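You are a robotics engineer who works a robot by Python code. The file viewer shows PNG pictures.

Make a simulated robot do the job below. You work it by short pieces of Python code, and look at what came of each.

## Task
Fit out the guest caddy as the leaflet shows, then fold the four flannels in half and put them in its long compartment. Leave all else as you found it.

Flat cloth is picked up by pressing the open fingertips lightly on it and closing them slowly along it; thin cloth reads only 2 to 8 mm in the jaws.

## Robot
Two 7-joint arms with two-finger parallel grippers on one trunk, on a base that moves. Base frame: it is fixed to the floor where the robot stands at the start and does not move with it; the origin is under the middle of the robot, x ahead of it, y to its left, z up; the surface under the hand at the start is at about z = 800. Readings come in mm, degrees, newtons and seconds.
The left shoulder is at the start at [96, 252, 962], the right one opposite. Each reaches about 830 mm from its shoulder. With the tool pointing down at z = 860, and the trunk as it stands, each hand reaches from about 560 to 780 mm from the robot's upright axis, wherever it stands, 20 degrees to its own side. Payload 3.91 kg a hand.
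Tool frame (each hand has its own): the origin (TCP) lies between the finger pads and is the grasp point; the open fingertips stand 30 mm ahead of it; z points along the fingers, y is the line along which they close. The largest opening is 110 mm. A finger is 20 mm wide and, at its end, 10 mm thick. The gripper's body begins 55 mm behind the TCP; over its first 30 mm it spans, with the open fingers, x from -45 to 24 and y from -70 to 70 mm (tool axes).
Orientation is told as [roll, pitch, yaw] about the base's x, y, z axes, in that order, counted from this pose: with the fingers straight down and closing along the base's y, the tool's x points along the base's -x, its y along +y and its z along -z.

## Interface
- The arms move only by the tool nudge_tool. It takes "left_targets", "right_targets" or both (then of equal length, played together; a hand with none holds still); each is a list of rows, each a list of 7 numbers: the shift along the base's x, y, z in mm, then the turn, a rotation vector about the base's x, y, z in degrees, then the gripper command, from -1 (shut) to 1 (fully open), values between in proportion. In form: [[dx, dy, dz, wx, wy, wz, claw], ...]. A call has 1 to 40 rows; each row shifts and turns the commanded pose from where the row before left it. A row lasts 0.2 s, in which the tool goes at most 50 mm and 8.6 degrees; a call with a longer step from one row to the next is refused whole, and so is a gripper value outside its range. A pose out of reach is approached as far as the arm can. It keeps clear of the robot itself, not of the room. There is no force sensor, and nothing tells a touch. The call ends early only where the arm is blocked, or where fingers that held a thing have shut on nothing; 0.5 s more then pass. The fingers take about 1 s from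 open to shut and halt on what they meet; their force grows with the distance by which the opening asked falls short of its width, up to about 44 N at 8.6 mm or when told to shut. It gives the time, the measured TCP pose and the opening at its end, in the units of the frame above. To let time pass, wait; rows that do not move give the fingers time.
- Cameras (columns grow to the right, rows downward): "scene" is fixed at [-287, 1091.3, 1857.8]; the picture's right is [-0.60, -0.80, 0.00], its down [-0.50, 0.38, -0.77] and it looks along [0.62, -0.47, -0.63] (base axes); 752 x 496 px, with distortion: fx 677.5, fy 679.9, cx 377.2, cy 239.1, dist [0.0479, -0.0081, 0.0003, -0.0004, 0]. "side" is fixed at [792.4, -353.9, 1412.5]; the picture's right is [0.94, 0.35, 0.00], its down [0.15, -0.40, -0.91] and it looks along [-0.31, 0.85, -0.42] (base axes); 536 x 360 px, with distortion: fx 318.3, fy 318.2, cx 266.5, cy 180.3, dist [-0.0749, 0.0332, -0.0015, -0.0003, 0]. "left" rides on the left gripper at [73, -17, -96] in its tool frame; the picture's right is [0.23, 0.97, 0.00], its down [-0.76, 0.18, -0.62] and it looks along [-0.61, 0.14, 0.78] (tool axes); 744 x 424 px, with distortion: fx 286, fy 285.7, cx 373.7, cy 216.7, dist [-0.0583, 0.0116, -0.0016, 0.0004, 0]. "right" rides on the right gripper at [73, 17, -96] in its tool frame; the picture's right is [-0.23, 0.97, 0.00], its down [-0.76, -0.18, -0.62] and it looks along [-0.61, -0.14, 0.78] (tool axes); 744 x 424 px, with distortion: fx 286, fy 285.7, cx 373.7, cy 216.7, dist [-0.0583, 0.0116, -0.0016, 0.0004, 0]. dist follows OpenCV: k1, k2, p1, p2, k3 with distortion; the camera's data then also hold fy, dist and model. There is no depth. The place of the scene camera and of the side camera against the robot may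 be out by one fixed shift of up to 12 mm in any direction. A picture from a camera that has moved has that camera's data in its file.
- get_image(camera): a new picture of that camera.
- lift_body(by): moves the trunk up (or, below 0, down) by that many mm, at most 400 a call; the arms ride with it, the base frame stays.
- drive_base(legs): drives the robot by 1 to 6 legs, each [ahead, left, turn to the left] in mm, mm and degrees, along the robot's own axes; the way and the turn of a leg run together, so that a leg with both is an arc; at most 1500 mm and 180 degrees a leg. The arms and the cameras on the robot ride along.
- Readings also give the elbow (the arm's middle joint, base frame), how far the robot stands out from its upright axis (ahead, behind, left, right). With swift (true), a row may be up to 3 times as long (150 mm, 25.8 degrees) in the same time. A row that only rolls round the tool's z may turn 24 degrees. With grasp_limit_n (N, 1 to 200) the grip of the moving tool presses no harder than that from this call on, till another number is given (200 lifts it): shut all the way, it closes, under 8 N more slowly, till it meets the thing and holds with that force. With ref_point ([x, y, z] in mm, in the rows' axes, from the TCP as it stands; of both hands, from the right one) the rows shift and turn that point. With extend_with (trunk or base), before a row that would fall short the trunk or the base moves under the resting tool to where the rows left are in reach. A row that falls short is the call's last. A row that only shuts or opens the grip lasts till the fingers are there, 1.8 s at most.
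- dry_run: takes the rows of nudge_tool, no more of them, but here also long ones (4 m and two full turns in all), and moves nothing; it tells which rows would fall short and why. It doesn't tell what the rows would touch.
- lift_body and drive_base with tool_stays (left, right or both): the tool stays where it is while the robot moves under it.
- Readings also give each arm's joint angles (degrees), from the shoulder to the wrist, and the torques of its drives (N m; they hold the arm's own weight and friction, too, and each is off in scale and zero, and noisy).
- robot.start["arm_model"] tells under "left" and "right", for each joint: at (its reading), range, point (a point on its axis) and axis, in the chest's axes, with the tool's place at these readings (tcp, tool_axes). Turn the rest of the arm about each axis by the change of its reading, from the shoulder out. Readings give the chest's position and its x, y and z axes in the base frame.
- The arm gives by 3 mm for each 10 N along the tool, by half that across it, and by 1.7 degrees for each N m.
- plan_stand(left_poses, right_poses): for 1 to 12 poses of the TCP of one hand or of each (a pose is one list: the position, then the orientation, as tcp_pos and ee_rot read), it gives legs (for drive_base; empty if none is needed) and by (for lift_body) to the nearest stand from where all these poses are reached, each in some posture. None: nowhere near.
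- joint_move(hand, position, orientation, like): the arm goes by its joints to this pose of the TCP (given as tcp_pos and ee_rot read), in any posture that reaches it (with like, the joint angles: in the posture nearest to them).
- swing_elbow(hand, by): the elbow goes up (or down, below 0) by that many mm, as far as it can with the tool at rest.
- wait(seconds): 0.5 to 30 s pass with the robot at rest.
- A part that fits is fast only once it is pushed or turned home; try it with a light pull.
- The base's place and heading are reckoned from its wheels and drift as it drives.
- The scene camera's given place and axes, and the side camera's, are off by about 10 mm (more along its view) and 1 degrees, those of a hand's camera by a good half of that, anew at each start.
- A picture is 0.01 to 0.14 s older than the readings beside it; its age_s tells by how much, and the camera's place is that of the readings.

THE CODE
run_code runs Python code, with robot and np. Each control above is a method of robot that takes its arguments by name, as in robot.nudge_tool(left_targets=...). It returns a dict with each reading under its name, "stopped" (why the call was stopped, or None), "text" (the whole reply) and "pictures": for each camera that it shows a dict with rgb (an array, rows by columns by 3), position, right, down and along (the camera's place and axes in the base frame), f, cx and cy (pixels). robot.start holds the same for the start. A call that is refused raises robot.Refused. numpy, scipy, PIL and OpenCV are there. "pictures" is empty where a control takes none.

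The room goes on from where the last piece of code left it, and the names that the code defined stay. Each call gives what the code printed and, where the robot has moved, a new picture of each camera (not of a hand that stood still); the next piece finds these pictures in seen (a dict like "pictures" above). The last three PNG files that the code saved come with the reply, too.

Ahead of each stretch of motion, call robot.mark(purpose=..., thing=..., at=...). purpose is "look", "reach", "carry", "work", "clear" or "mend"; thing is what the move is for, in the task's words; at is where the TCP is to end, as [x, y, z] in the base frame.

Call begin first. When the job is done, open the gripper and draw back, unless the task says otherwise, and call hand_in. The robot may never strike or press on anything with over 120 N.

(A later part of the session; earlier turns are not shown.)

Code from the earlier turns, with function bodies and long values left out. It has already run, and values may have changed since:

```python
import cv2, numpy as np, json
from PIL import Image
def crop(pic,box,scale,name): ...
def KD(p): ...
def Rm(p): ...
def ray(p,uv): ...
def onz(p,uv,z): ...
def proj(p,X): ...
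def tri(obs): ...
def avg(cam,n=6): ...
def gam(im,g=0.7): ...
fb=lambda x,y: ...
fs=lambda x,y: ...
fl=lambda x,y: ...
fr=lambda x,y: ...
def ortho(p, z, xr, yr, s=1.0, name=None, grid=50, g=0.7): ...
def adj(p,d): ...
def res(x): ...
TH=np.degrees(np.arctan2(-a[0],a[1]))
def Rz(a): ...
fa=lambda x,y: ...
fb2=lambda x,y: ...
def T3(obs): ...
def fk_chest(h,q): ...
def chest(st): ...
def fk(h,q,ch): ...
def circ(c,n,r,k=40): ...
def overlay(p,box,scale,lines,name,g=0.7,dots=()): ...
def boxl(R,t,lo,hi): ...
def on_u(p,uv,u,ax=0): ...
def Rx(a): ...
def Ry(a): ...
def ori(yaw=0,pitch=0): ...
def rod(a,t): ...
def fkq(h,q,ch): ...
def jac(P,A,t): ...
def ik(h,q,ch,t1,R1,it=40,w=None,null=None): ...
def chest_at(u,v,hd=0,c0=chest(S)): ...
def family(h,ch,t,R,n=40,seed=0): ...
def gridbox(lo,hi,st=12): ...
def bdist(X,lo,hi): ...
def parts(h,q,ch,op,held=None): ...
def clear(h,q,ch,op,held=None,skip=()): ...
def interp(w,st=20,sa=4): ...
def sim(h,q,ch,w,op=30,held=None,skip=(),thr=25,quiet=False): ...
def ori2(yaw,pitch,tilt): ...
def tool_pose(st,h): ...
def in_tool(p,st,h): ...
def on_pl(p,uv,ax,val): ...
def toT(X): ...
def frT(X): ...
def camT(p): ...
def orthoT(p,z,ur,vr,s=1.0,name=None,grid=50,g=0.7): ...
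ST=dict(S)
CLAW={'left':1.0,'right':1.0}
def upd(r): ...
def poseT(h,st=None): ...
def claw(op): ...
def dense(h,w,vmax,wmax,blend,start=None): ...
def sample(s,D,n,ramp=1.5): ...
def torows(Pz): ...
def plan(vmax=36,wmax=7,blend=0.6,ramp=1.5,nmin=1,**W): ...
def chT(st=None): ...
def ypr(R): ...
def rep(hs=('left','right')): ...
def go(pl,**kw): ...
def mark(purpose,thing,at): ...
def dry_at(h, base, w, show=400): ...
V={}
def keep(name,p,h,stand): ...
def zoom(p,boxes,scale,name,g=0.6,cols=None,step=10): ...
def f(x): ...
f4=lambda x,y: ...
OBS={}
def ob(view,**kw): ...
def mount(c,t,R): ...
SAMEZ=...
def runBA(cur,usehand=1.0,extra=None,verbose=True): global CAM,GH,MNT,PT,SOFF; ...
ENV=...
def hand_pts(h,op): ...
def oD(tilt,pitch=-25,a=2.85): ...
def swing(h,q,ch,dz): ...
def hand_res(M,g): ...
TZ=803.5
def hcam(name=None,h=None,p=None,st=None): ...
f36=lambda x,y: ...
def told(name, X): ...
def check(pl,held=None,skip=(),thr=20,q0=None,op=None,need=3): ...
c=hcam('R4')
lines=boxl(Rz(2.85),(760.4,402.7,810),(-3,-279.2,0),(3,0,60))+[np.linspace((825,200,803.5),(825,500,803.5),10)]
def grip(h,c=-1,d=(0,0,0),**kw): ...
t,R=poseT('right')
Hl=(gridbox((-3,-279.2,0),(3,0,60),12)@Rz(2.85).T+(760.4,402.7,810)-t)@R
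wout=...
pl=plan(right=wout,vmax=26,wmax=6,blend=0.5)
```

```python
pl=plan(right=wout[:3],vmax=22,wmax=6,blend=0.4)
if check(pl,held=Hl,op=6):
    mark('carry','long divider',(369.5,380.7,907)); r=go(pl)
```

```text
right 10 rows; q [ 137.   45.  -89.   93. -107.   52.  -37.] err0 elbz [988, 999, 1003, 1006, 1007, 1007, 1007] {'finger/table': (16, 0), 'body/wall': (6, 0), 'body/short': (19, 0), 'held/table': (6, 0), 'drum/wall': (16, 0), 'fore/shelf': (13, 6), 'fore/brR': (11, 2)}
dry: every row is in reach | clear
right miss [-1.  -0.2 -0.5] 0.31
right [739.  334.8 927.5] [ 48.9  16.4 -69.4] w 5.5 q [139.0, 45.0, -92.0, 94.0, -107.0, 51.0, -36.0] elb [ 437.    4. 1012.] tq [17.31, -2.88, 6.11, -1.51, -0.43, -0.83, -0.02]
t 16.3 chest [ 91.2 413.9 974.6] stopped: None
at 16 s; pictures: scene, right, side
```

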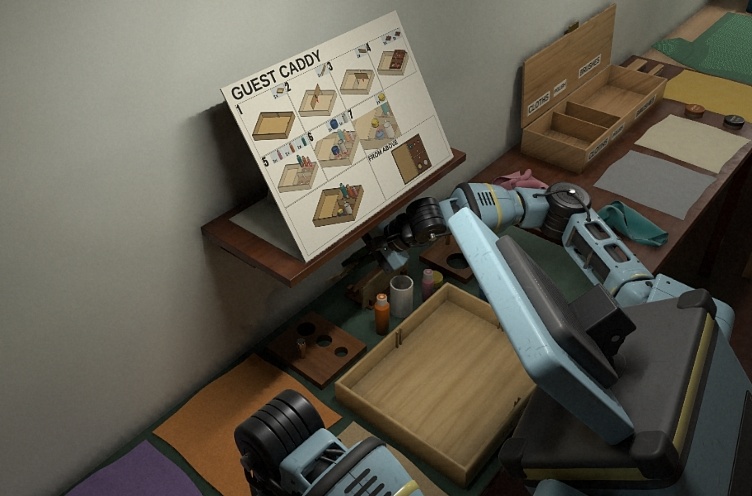

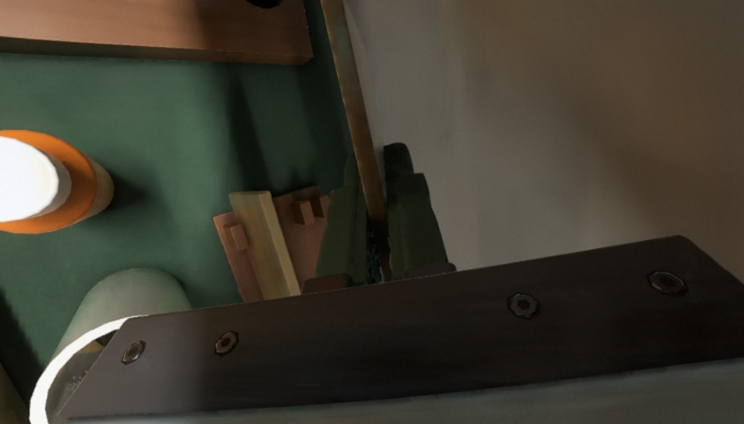

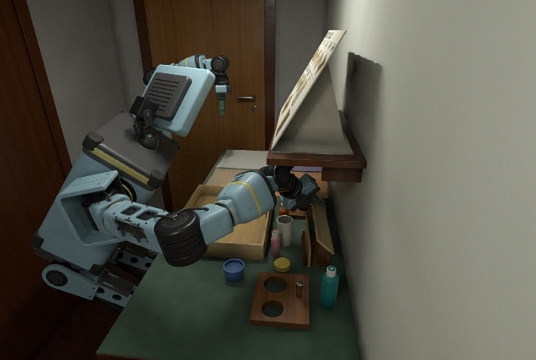

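```python
keep('R6',avg('right',4),'right',1); sd6=avg('side',6); sc6=avg('scene',4)
t,R=poseT('right')
def fcam(n,p):
    c=camT(CAM[n]); c['rgb']=p['rgb']; return c
Hb=lambda: None
tg,Rg=poseT('right',V['R5']['st'])
Rl=Rg.T@Rz(2.85); tl=Rg.T@(np.array((760.4,402.7,810))-tg)
lines=boxl(R@Rl,R@tl+t,(-3,-279.2,0),(3,0,60))
overlay(fcam('sd',sd6),(260,160,360,300),8,lines,'a.png',0.5)
overlay(fcam('sc',sc6),(320,200,460,330),8,lines,'b.png',0.45)
overlay(hcam('R6'),(200,0,480,300),4,lines,'c.png',0.45)
```

```text
at 16 s; pictures: a.png, b.png, c.png
```

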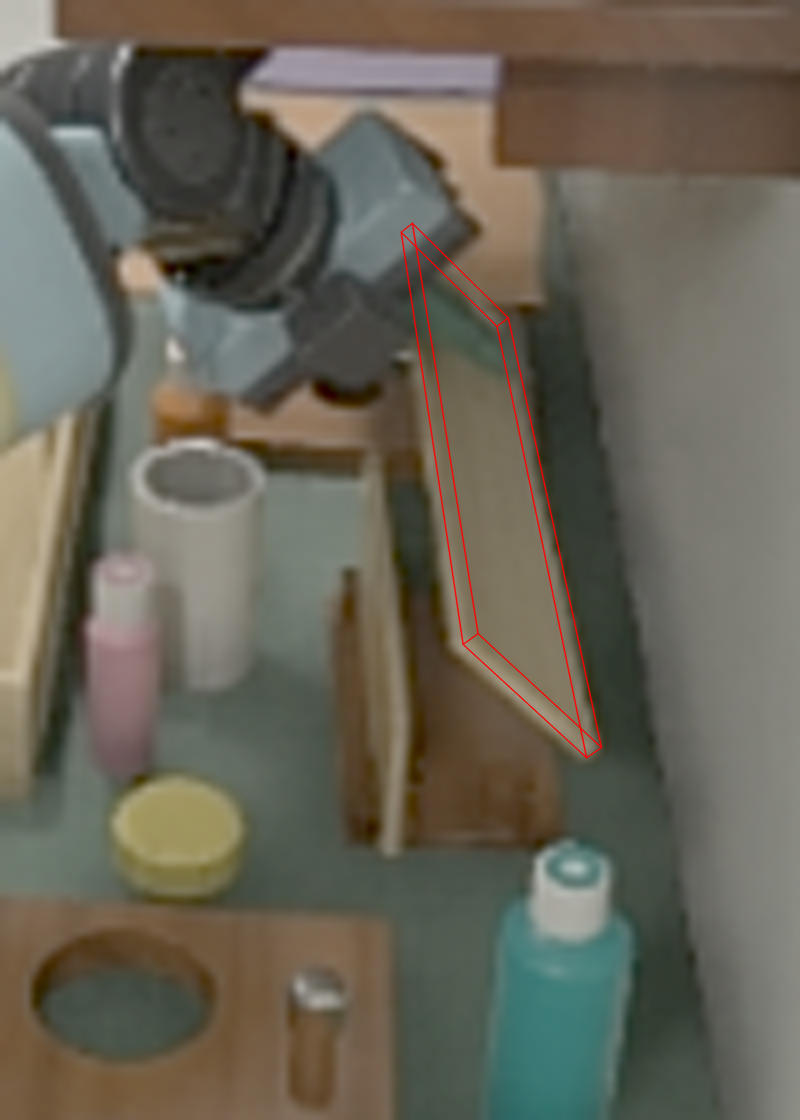

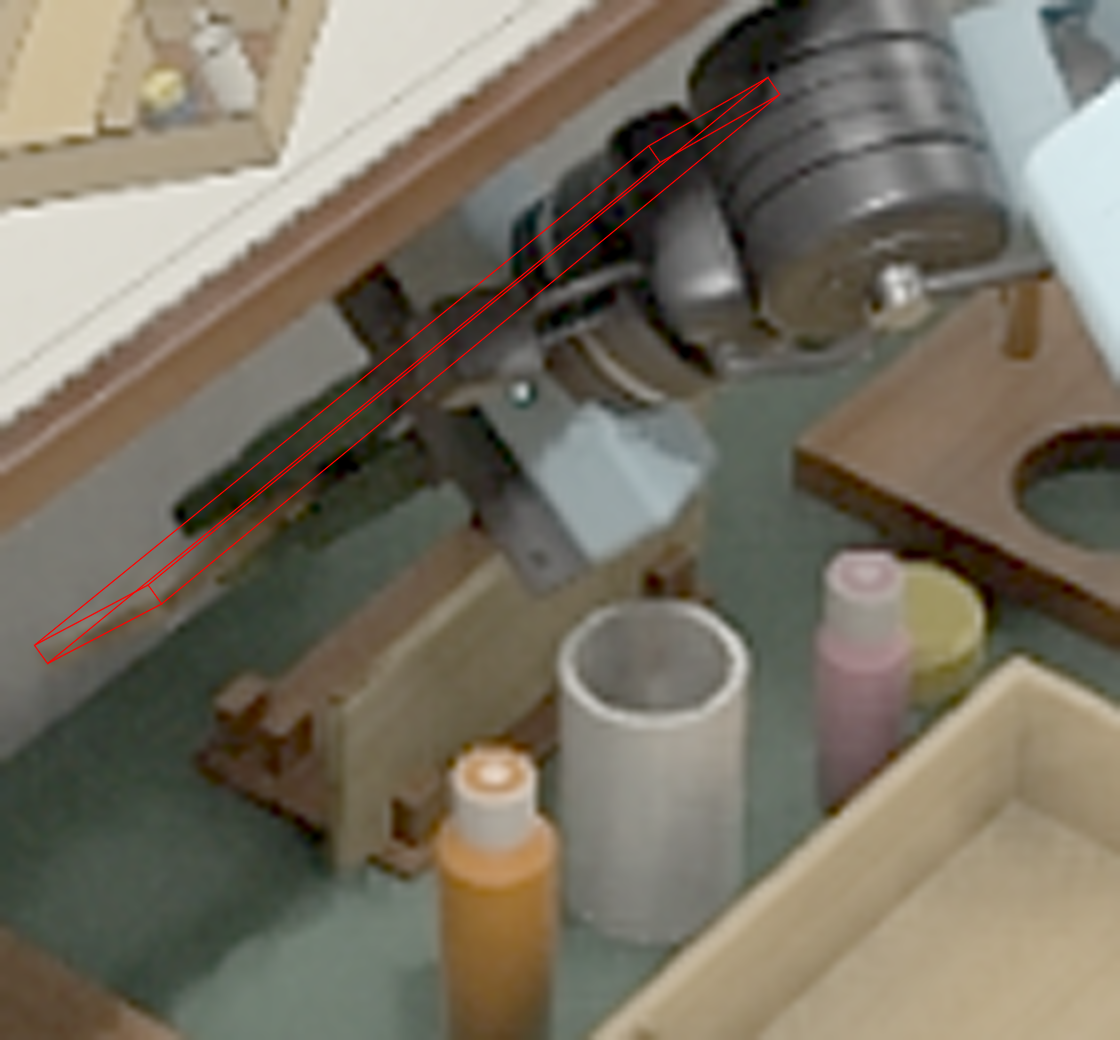

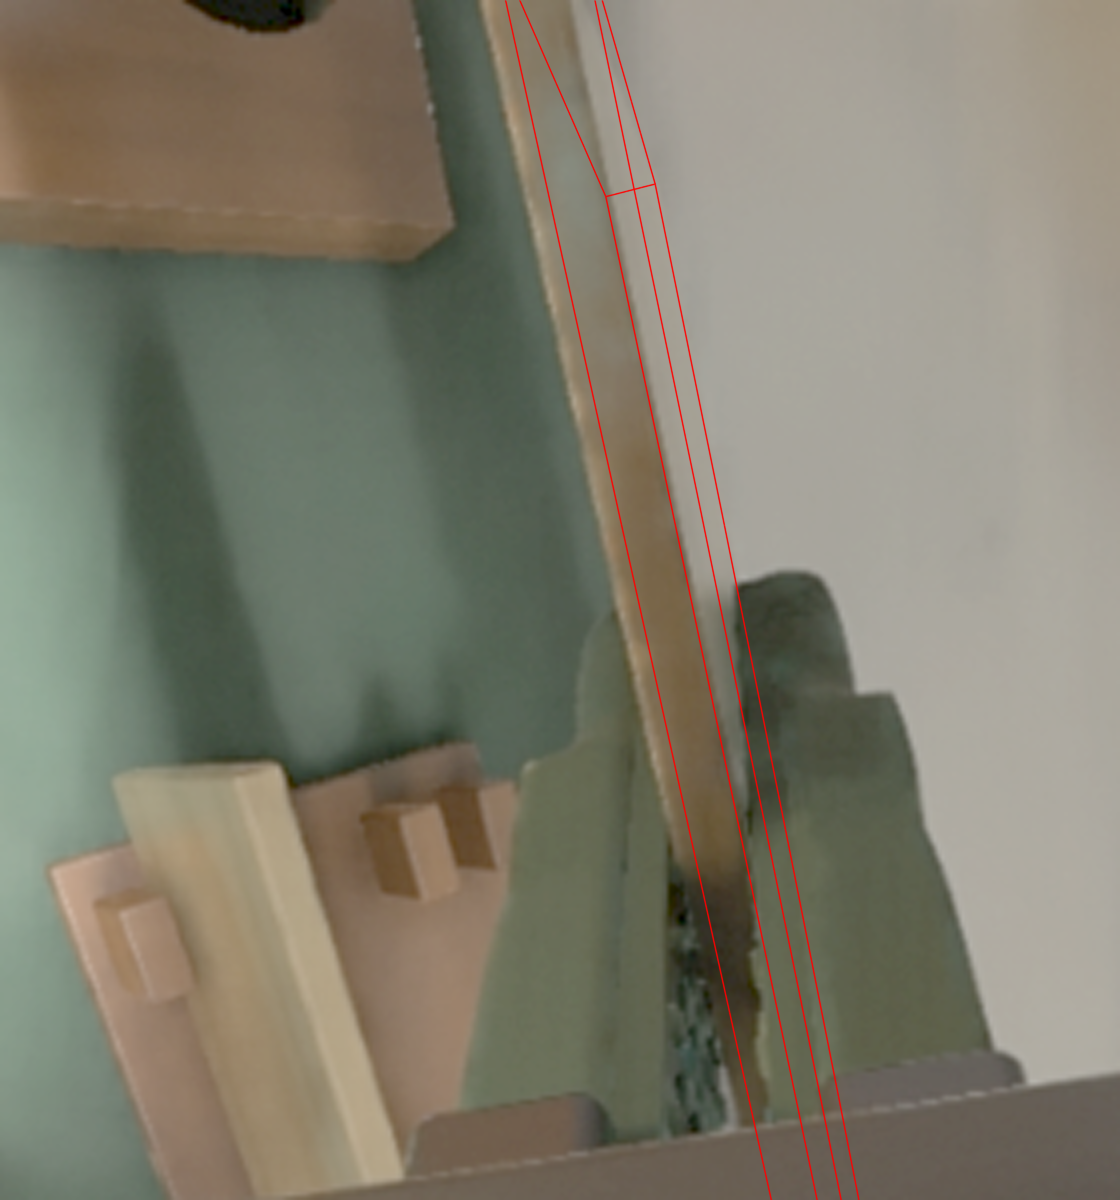

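```python
pl=plan(right=wout[3:-1]+[((369.5,380.7,909),ori(0.35,-24))],vmax=28,wmax=6.5,blend=0.6)
if check(pl,held=Hl,op=6):
    r=go(pl); keep('R7',avg('right',5),'right',1)
```

```text
right 24 rows; q [139.  31. -80. 118. -50.  95. -78.] err0 elbz [1011, 1015, 1022, 1034, 1044, 1050, 1050, 1050, 1049, 1044, 1039, 1033, 1024, 1024] {'held/cadF': (9, 24), 'held/cadN': (10, 24)}
dry: every row is in reach | clear
right miss [0.5 0.1 0.5] 0.42
right [370.  380.8 909.5] [-0.2 24.1  0.6] w 5.5 q [138.0, 30.0, -79.0, 117.0, -51.0, 96.0, -78.0] elb [ 468.   81. 1020.] tq [14.9, -0.78, 5.05, -1.93, 0.44, -0.17, 0.04]
t 21.4 chest [ 91.2 413.9 974.8] stopped: None
at 21 s; pictures: scene, right, side
```

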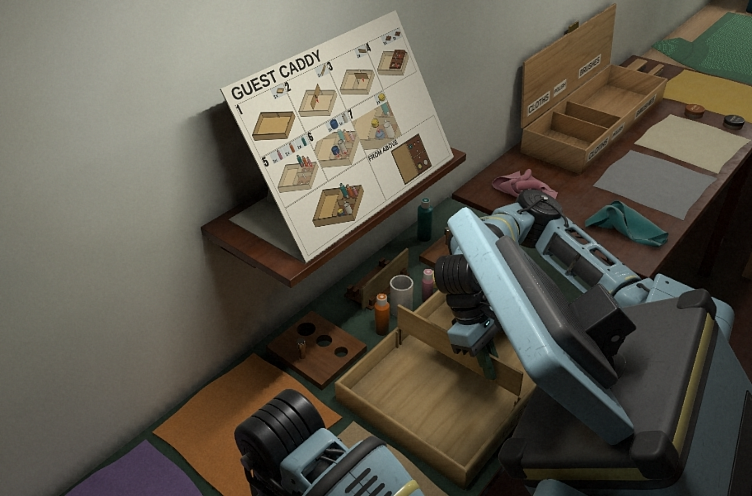

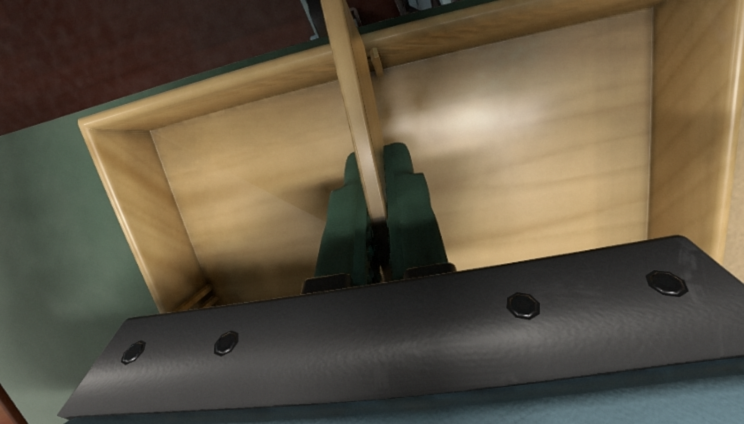

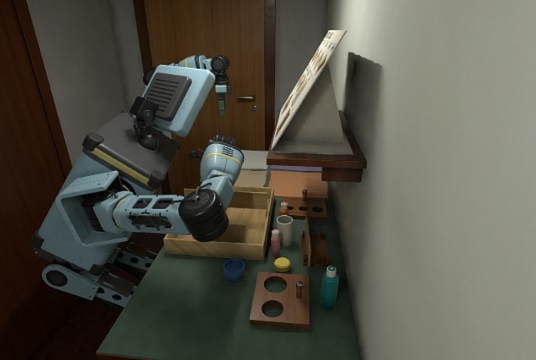

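```python
sc7=avg('scene',8); sd7=avg('side',6)
c=hcam('R7')
zoom(c,[(310,0,410,110),(65,100,175,210)],8,'a.png',0.7)
zoom(c,[(620,0,744,110),(150,230,270,330),(620,180,744,280)],5,'b.png',0.7)
zoom(sc7,[(380,290,440,360),(490,355,550,425)],12,'c.png',0.6)
```

```text
at 21 s; pictures: a.png, b.png, c.png
```

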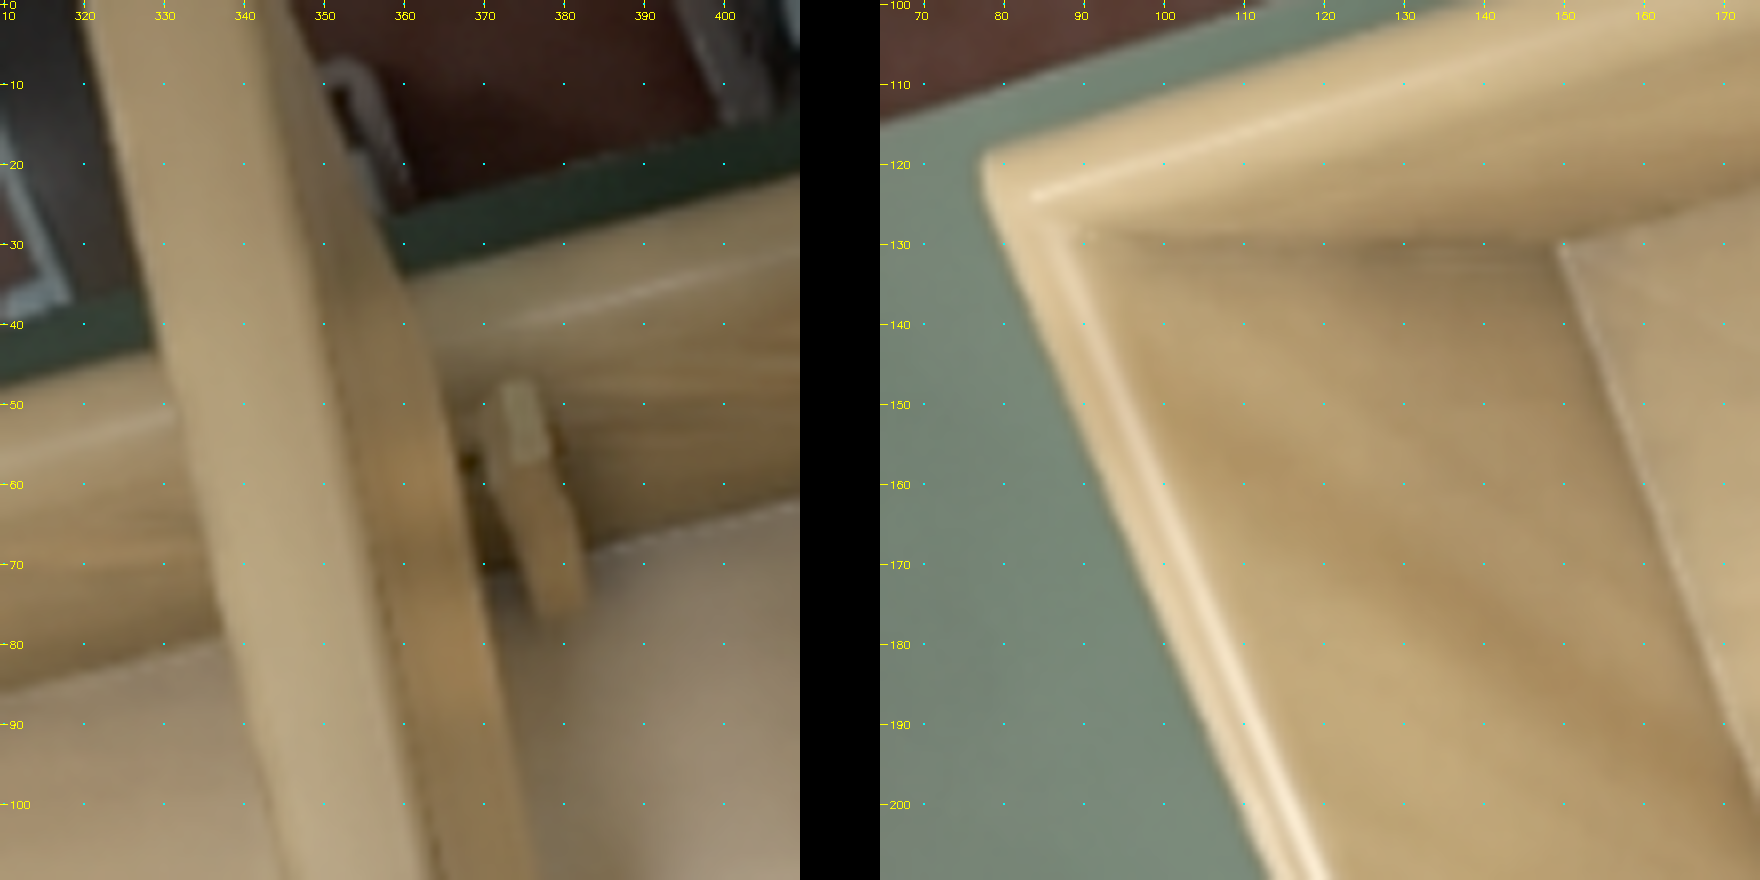

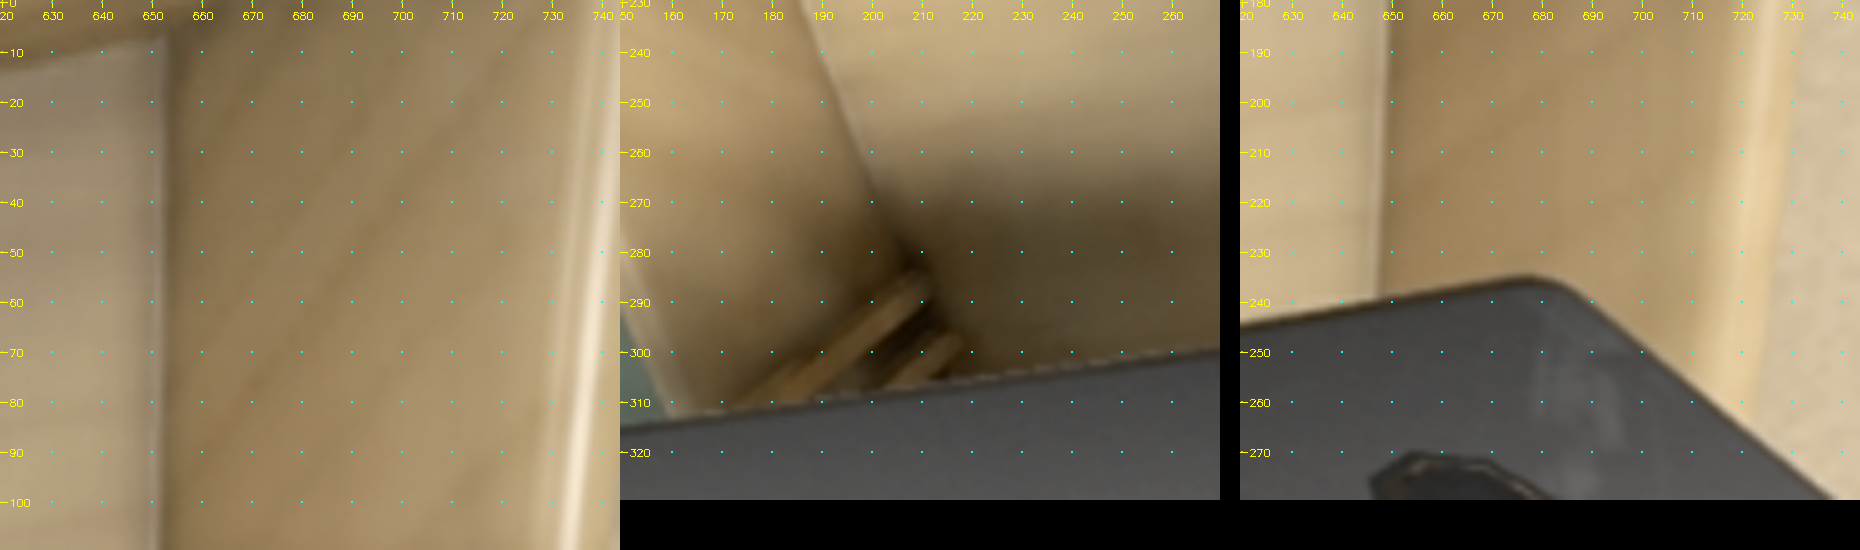

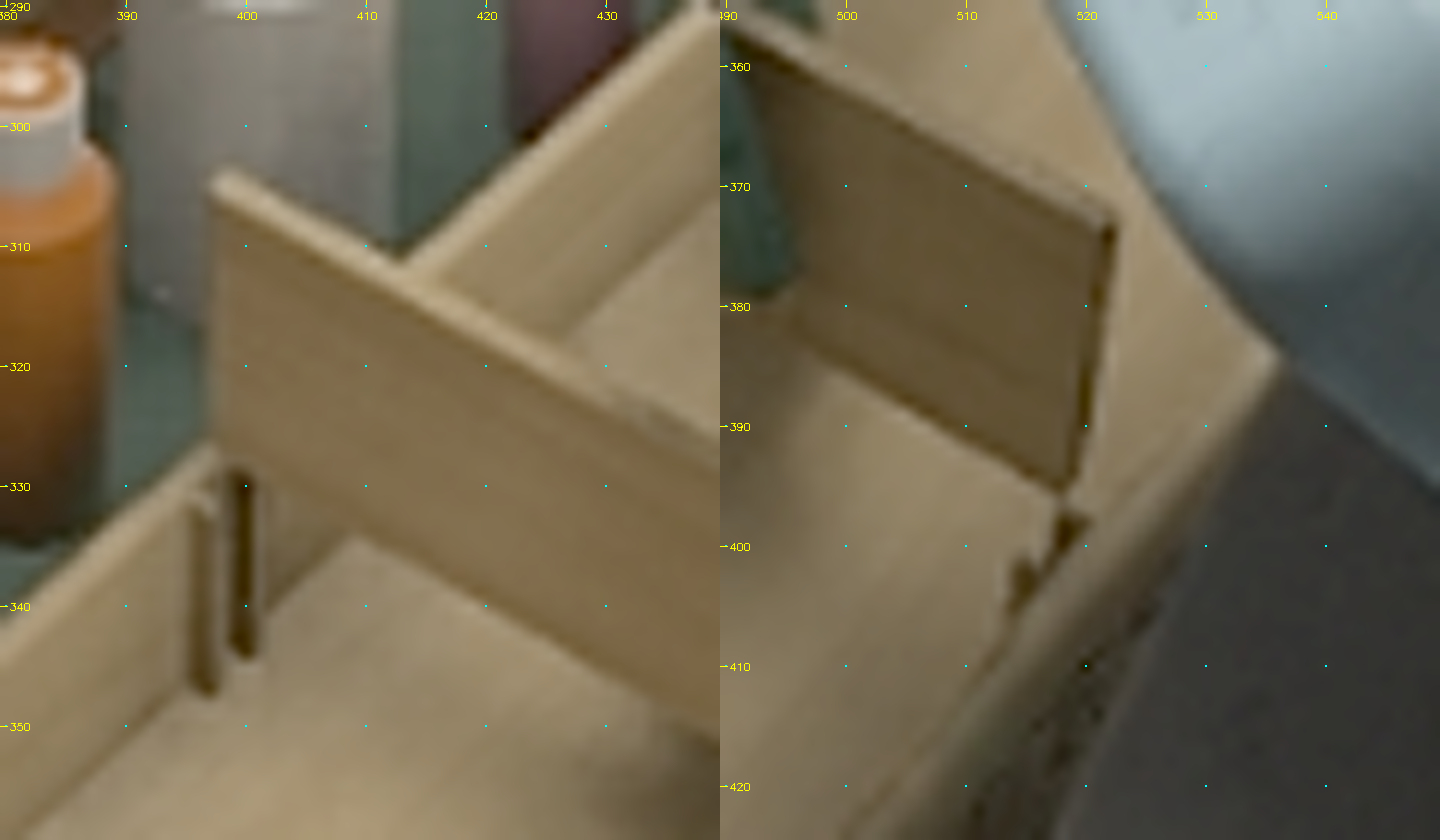

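```python
ob('R7',fNR=(149.2,130.2),fNL=(653,6.4),ribNL=(375.2,52.3),cNR=(76.7,118.8))
SAMEZ[1].append('fNR'); V['R7']['sig']=3
s=runBA(1,verbose=False); print(s.x[:12].round(2), s.x[37:37+36].reshape(-1,6).round(1))
for k in('fNR','fNL','fFR','fFL','cNR','cNL','cFR','cFL','ribNL','ribNR','ribFL','ribFR','ribRN','ribRF'):
    print(k,toT(PT[k]).round(1),told('R7',PT[k]).round(1),[round(float(np.linalg.norm(proj(CAM[v],PT[k])[0]-uv)),1) for v,uv in OBS[k].items()])
c=hcam('R7'); zf=told('R7',PT['fNR'])[2]; zr=told('R7',PT['ribNL'])[2]
print('floor',onz(c,[(149.2,130.2),(311,85.7),(336,79.3),(384,68.3),(409,62),(653,6.4),(651.5,100),(647.5,238),(185.5,230),(200,268)],zf).round(1))
print('rib top',onz(c,[(372.3,47.3),(376.3,46.7),(374,57.7),(378.3,57)],zr).round(1),'rib foot',onz(c,[(377,77),(383,75.5)],zf).round(1))
print('rim outer',onz(c,[(76.7,118.8),(311,47.7),(409,21)],zr-1).round(1))
t,R=poseT('right'); ct=MNT['right']
for nm,uv,y in(('bottom',[(363.3,42),(366,55),(370.5,75),(377,109)],2.9),('end',[(346,0),(352,15),(357.5,28)],2.9),('top+',[(341.5,0),(351,50),(363,109)],2.9),('top-',[(320,0),(331,50),(345,109)],-2.9)):
    print(nm,(on_pl(ct,uv,1,y)@R.T+t).round(1).tolist())
cs=fcam('sc',sc7)
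print('scene: divider top far/near, bottom near',on_pl(cs,[(398,304.5),(522,372.8)],1,381).round(1).tolist(),on_pl(cs,[(518,396)],1,384).round(1).tolist(),'ribs',on_pl(cs,[(395.8,331),(396.5,347.5)],1,388.5).round(1).tolist())
```

```text
[-5.9  -1.91  5.43  0.36  0.68  0.14 -9.   -5.62  9.14 -0.24 -0.54  0.14] [[-1.   0.4  4.3  0.1  0.  -0.2]
 [ 1.4  2.8 -0.2  0.  -0.1  0.1]
 [ 0.2 -2.  -1.1  0.1 -0.4 -0.3]
 [ 0.6 -0.3 -0.1 -0.3  0.  -0.1]
 [-3.6 -1.7 -1.8  0.1  0.1 -0.1]
 [ 1.3 -0.4  1.3  0.  -0.  -0.2]]
fNR [303.  206.7 813.7] [302.3 207.2 812.4] [0.1]
fNL [302.3 553.6 813.6] [300.4 554.1 812.3] [0.4, 0.2]
fFR [581.2 208.3 813.6] [580.5 209.7 812.1] [0.8, 0.9]
fFL [580.4 556.5 813.7] [578.5 557.9 812.1] [0.3, 0.2]
cNR [294.5 196.8 855.3] [293.9 197.3 854.1] [0.3, 0.1]
cNL [296.  558.6 855.3] [294.1 559.1 854. ] [0.0]
cFR [589.6 200.3 855.3] [589.  201.8 853.8] [0.8, 1.6, 0.6, 0.3, 0.3]
cFL [588.3 564.1 855.3] [586.4 565.6 853.7] [0.5, 0.8, 0.5, 0.5]
ribNL [304.1 386.4 856.6] [302.8 386.9 855.3] [0.3, 0.2]
ribNR [303.5 373.4 856.5] [302.3 373.9 855.2] [0.0]
ribFL [579.9 388.7 856.5] [578.6 390.2 855. ] [0.5, 0.6, 0.3]
ribFR [579.6 375.1 856.5] [578.4 376.5 855. ] [0.5, 0.3, 0.7]
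ribRN [435.7 209.1 856.6] [435.  210.  855.2] [0.4, 0.5]
ribRF [448.9 208.8 856.5] [448.2 209.8 855.1] [0.3, 0.4]
floor [[302.3 207.2 812.4]
 [301.4 339.  812.4]
 [301.3 356.7 812.4]
 [301.6 389.3 812.4]
 [301.4 405.8 812.4]
 [300.3 554.  812.4]
 [354.2 554.1 812.4]
 [449.3 554.9 812.4]
 [383.2 207.4 812.4]
 [417.7 207.5 812.4]]
rib top [[300.3 386.  855.3]
 [300.4 388.  855.3]
 [305.2 385.9 855.3]
 [305.4 388.1 855.3]] rib foot [[305.9 383.8 812.4]
 [305.8 387.8 812.4]]
rim outer [[293.9 197.6 854.3]
 [292.7 354.6 854.3]
 [292.2 406.3 854.3]]
bottom [[300.4, 382.7, 866.7], [306.1, 382.8, 866.3], [314.5, 382.9, 862.6], [331.3, 383.1, 865.9]]
end [[302.2, 382.9, 914.0], [302.1, 382.9, 902.1], [301.3, 382.8, 887.2]]
top+ [[308.3, 383.0, 928.4], [322.0, 383.2, 931.3], [337.7, 383.4, 932.7]]
top- [[306.7, 377.2, 928.1], [319.9, 377.4, 928.4], [335.9, 377.6, 927.1]]
scene: divider top far/near, bottom near [[582.5, 381.0, 925.0], [302.8, 381.0, 930.7]] [[301.3, 384.0, 871.4]] ribs [[581.6, 388.5, 856.8], [579.4, 388.5, 809.4]]
at 21 s; pictures: none, as the robot has not moved
```

```python
print('top +v corners',on_pl(cs,[(396.8,305.0)],1,384.4).round(1),on_pl(cs,[(521.4,373.6)],1,382.4).round(1),on_pl(cs,[(517.9,396)],1,382.4).round(1))
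lines=boxl(Rz(0.4),(302,379.4,869),(0,-3,0),(279.5,3,60))
for k in('ribNL','ribNR','ribFL','ribFR'):
    P=toT(PT[k]); lines+=[(l,(0,255,0)) for l in boxl(np.eye(3),P,(-2.5,-1,-44),(2.5,1,0))]
lines+=[(l,(0,255,255)) for l in boxl(Rz(0.3),(302,207,812),(0,0,0),(280.5,347.5,44))]
overlay(cs,(385,295,425,355),18,lines,'a.png',0.6)
overlay(cs,(495,360,535,420),18,lines,'b.png',0.6)
ims=[np.array(Image.open(n)) for n in('a.png','b.png')]; Image.fromarray(np.hstack(ims)).save('a.png')
zoom(V['R7']['p'],[(330,0,390,120)],9,'b.png',0.8)
```

```text
top +v corners [[582.8 384.4 925.9]] [[303.  382.4 929.7]] [[302.2 382.4 869.2]]
at 21 s; pictures: a.png, b.png
```

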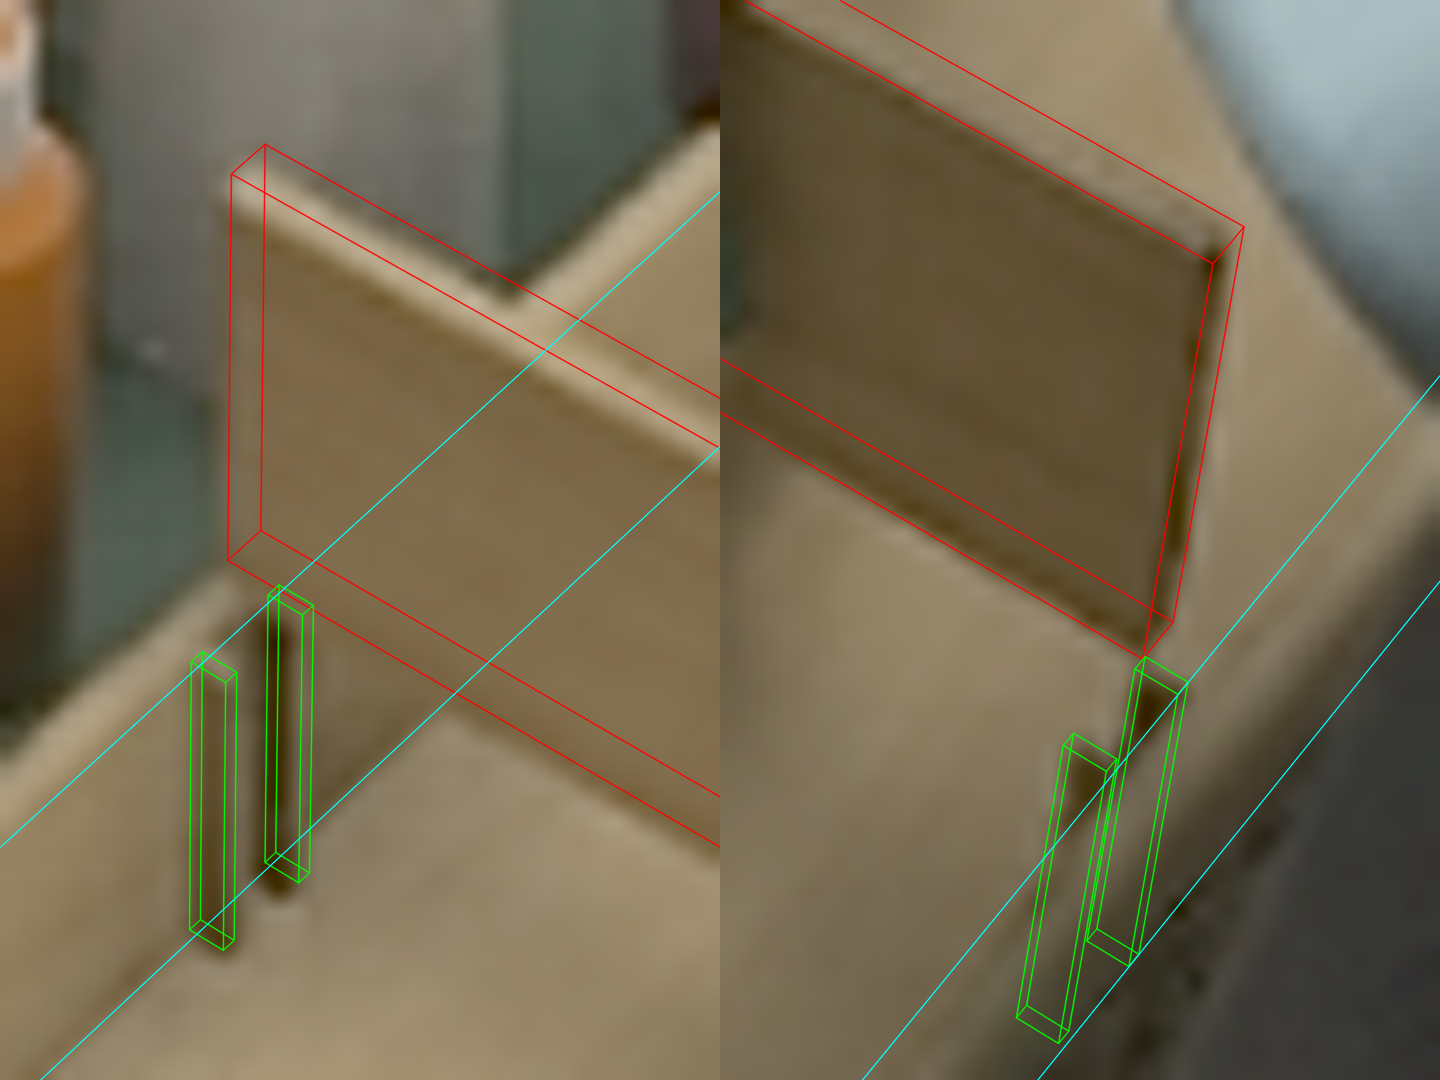

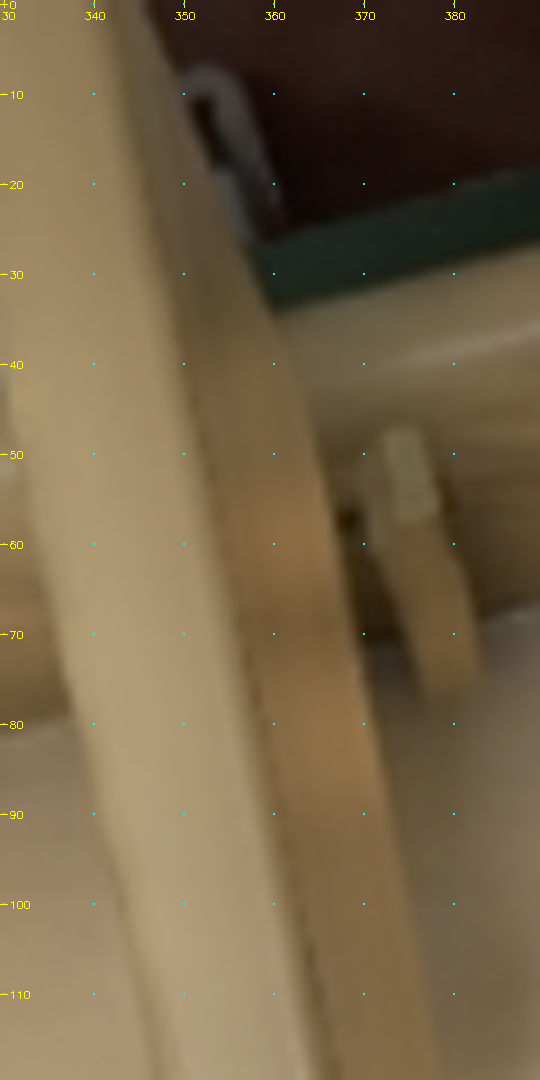

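```python
t7,R7=poseT('right'); cn7=np.array((301.8,379.9,868.0))
def about(t,R,c,Rr,d): return (np.array(c)+Rr@(t-c)+d,Rr@R)
Rr=Ry(-3.2)@Rz(-0.1)
w1=about(t7,R7,cn7,Rr,np.array((1.2,0.6,-9))); w2=about(t7,R7,cn7,Rr,np.array((1.2,0.6,-20)))
pl=plan(right=[w1,w2],vmax=6,wmax=2,blend=0.3,ramp=1)
mark('carry','long divider',(369.5,380.7,851))
r=go(pl); keep('R8',avg('right',5),'right',1); sc8=avg('scene',8)
zoom(V['R8']['p'],[(320,0,410,120)],9,'a.png',0.8)
zoom(sc8,[(380,295,425,365),(495,365,540,425)],14,'b.png',0.6)
```

```text
right miss [-0.2  0.4  0.3] 0.28
right [368.6 381.7 893.5] [-0.2 20.7  0.3] w 5.5 q [137.0, 30.0, -80.0, 120.0, -55.0, 94.0, -76.0] elb [ 469.   81. 1017.] tq [14.14, -0.13, 4.91, -1.76, 0.42, -0.18, 0.07]
t 22.7 chest [ 91.2 413.9 974.8] stopped: None
at 23 s; pictures: scene, right, side, a.png, b.png
```

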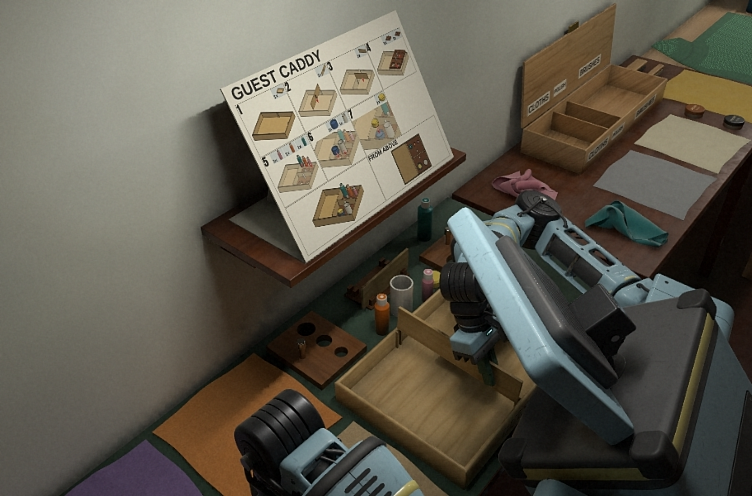

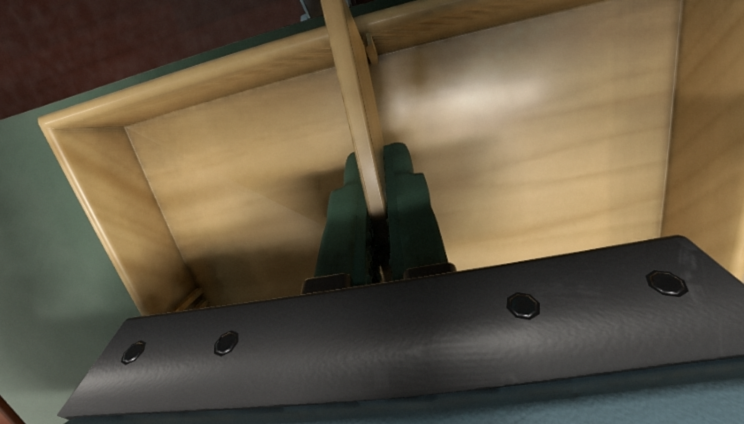

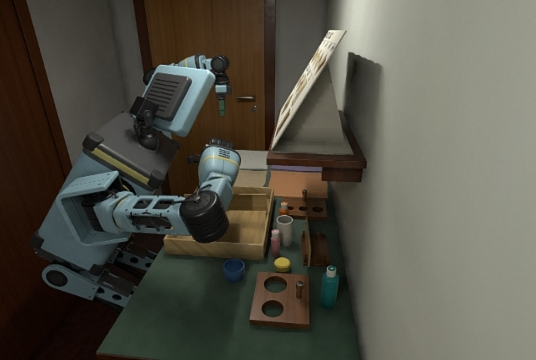

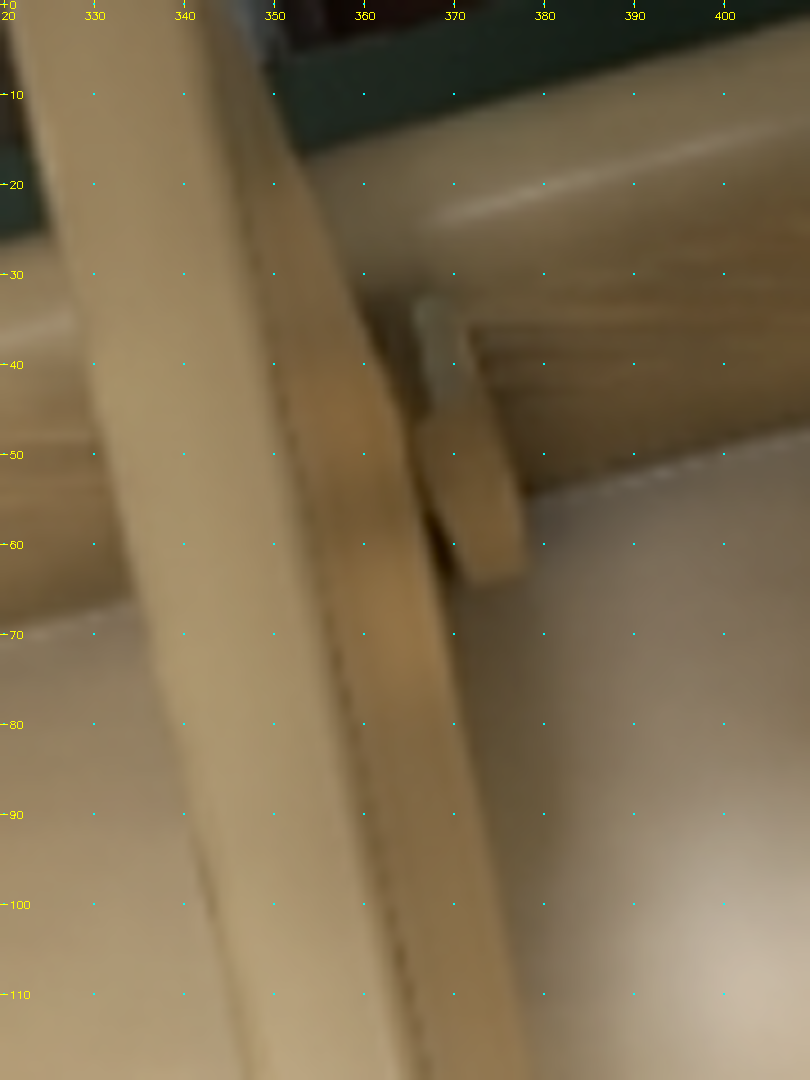

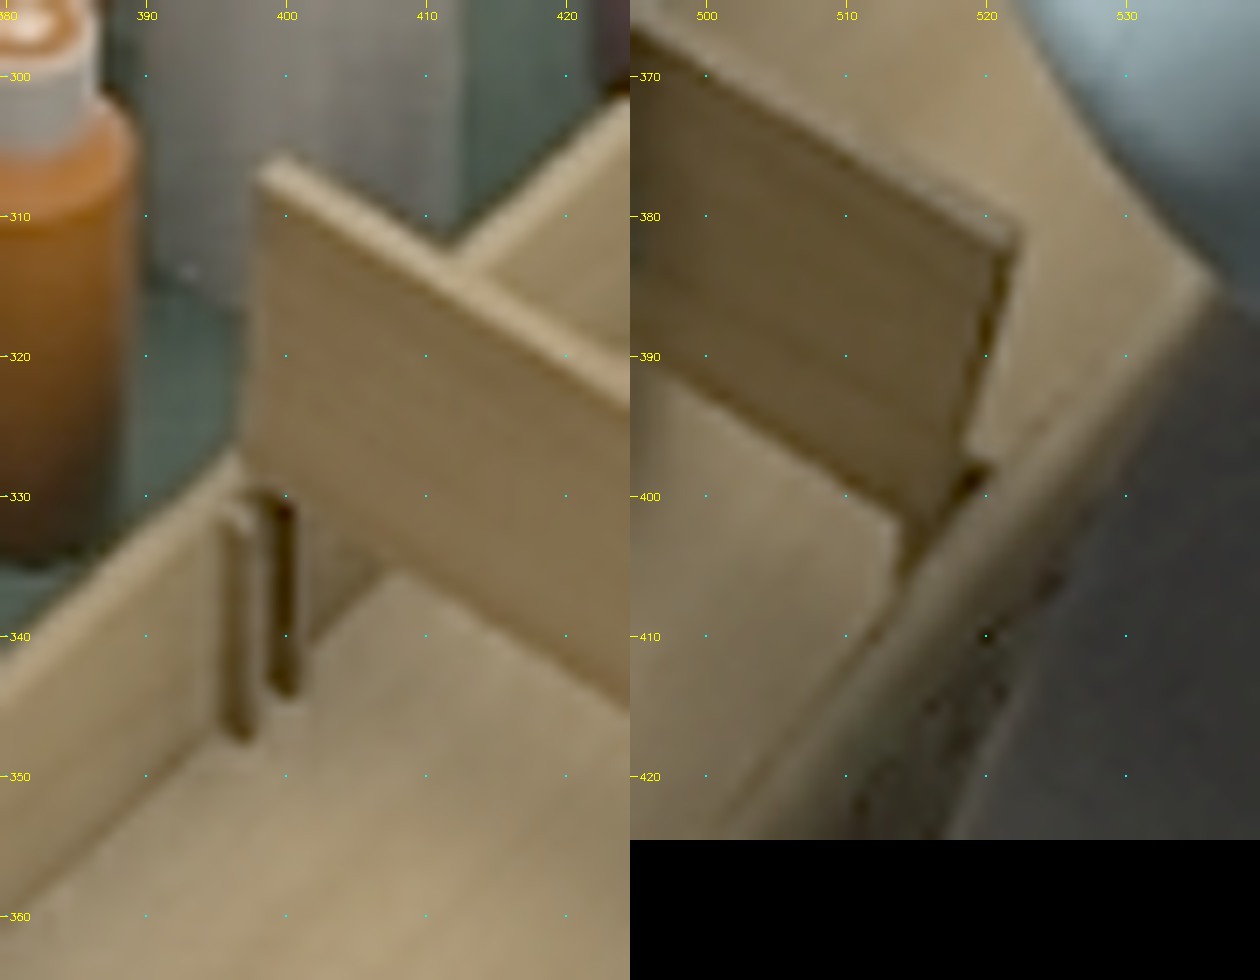

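```python
c=hcam('R8'); t,R=poseT('right')
print('rib top',onz(c,[(365.3,33),(369.8,32.3),(367.7,44.8),(372.5,44)],855.3).round(1),'foot',onz(c,[(371,64.8),(378,63)],811).round(1))
print('floor',onz(c,[(321,70.7),(334,66.8),(379,54.8),(409,47.2),(124,127)],811.5).round(1))
print('rim outer',onz(c,[(353.5,17),(409,1.7)],854.3).round(1))
print('end',(on_pl(MNT['right'],[(345.5,0),(349,8),(352.8,17),(359.5,35),(363.3,44)],1,2.9)@R.T+t).round(1).tolist())
print('top +v corners',on_pl(cs,[(397.8,307.2)],1,384.6).round(1),on_pl(cs,[(521.2,382.4)],1,383.4).round(1))
```

```text
rib top [[300.5 386.2 855.3]
 [300.7 388.2 855.3]
 [305.4 386.2 855.3]
 [305.6 388.3 855.3]] foot [[305.6 383.6 811. ]
 [305.6 387.9 811. ]]
floor [[302.  353.5 811.5]
 [301.7 361.8 811.5]
 [301.5 389.4 811.5]
 [301.4 407.1 811.5]
 [302.6 207.2 811.5]]
rim outer [[292.9 382.4 854.3]
 [292.7 407.1 854.3]]
end [[301.3, 384.1, 895.9], [301.2, 384.1, 888.8], [301.3, 384.1, 880.2], [303.0, 384.1, 863.8], [303.3, 384.0, 850.0]]
top +v corners [[580.1 384.6 921.8]] [[300.1 383.4 909.3]]
at 23 s; pictures: none, as the robot has not moved
```

```python
t8,R8=poseT('right'); cn8=np.array((303,381.1,848.3))
w1=about(t8,R8,cn8,np.eye(3),np.array((-1.6,-0.4,0))); w2=about(t8,R8,cn8,Ry(2.3)@Rz(0.1),np.array((-1.5,-0.4,-1))); w3=about(t8,R8,cn8,Ry(2.3)@Rz(0.1),np.array((-1.4,-0.5,-12)))
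pl=plan(right=[w1,w2,w3],vmax=4,wmax=1,blend=0.2,ramp=1)
r=go(pl); keep('R9',avg('right',5),'right',1); sc9=avg('scene',8)
zoom(V['R9']['p'],[(320,0,410,120)],9,'a.png',0.8)
zoom(sc9,[(380,295,425,365),(495,365,540,425)],14,'b.png',0.6)
```

```text
right miss [-0.2 -0.2 -0.1] 0.28
right [368.7 381.1 878.7] [-0.2 23.2  0.2] w 5.5 q [136.0, 31.0, -81.0, 120.0, -55.0, 93.0, -78.0] elb [ 469.   78. 1007.] tq [14.15, -0.23, 4.76, -1.42, 0.52, -0.17, 0.03]
t 24.4 chest [ 91.3 414.  973.7] stopped: None
at 24 s; pictures: scene, right, side, a.png, b.png
```

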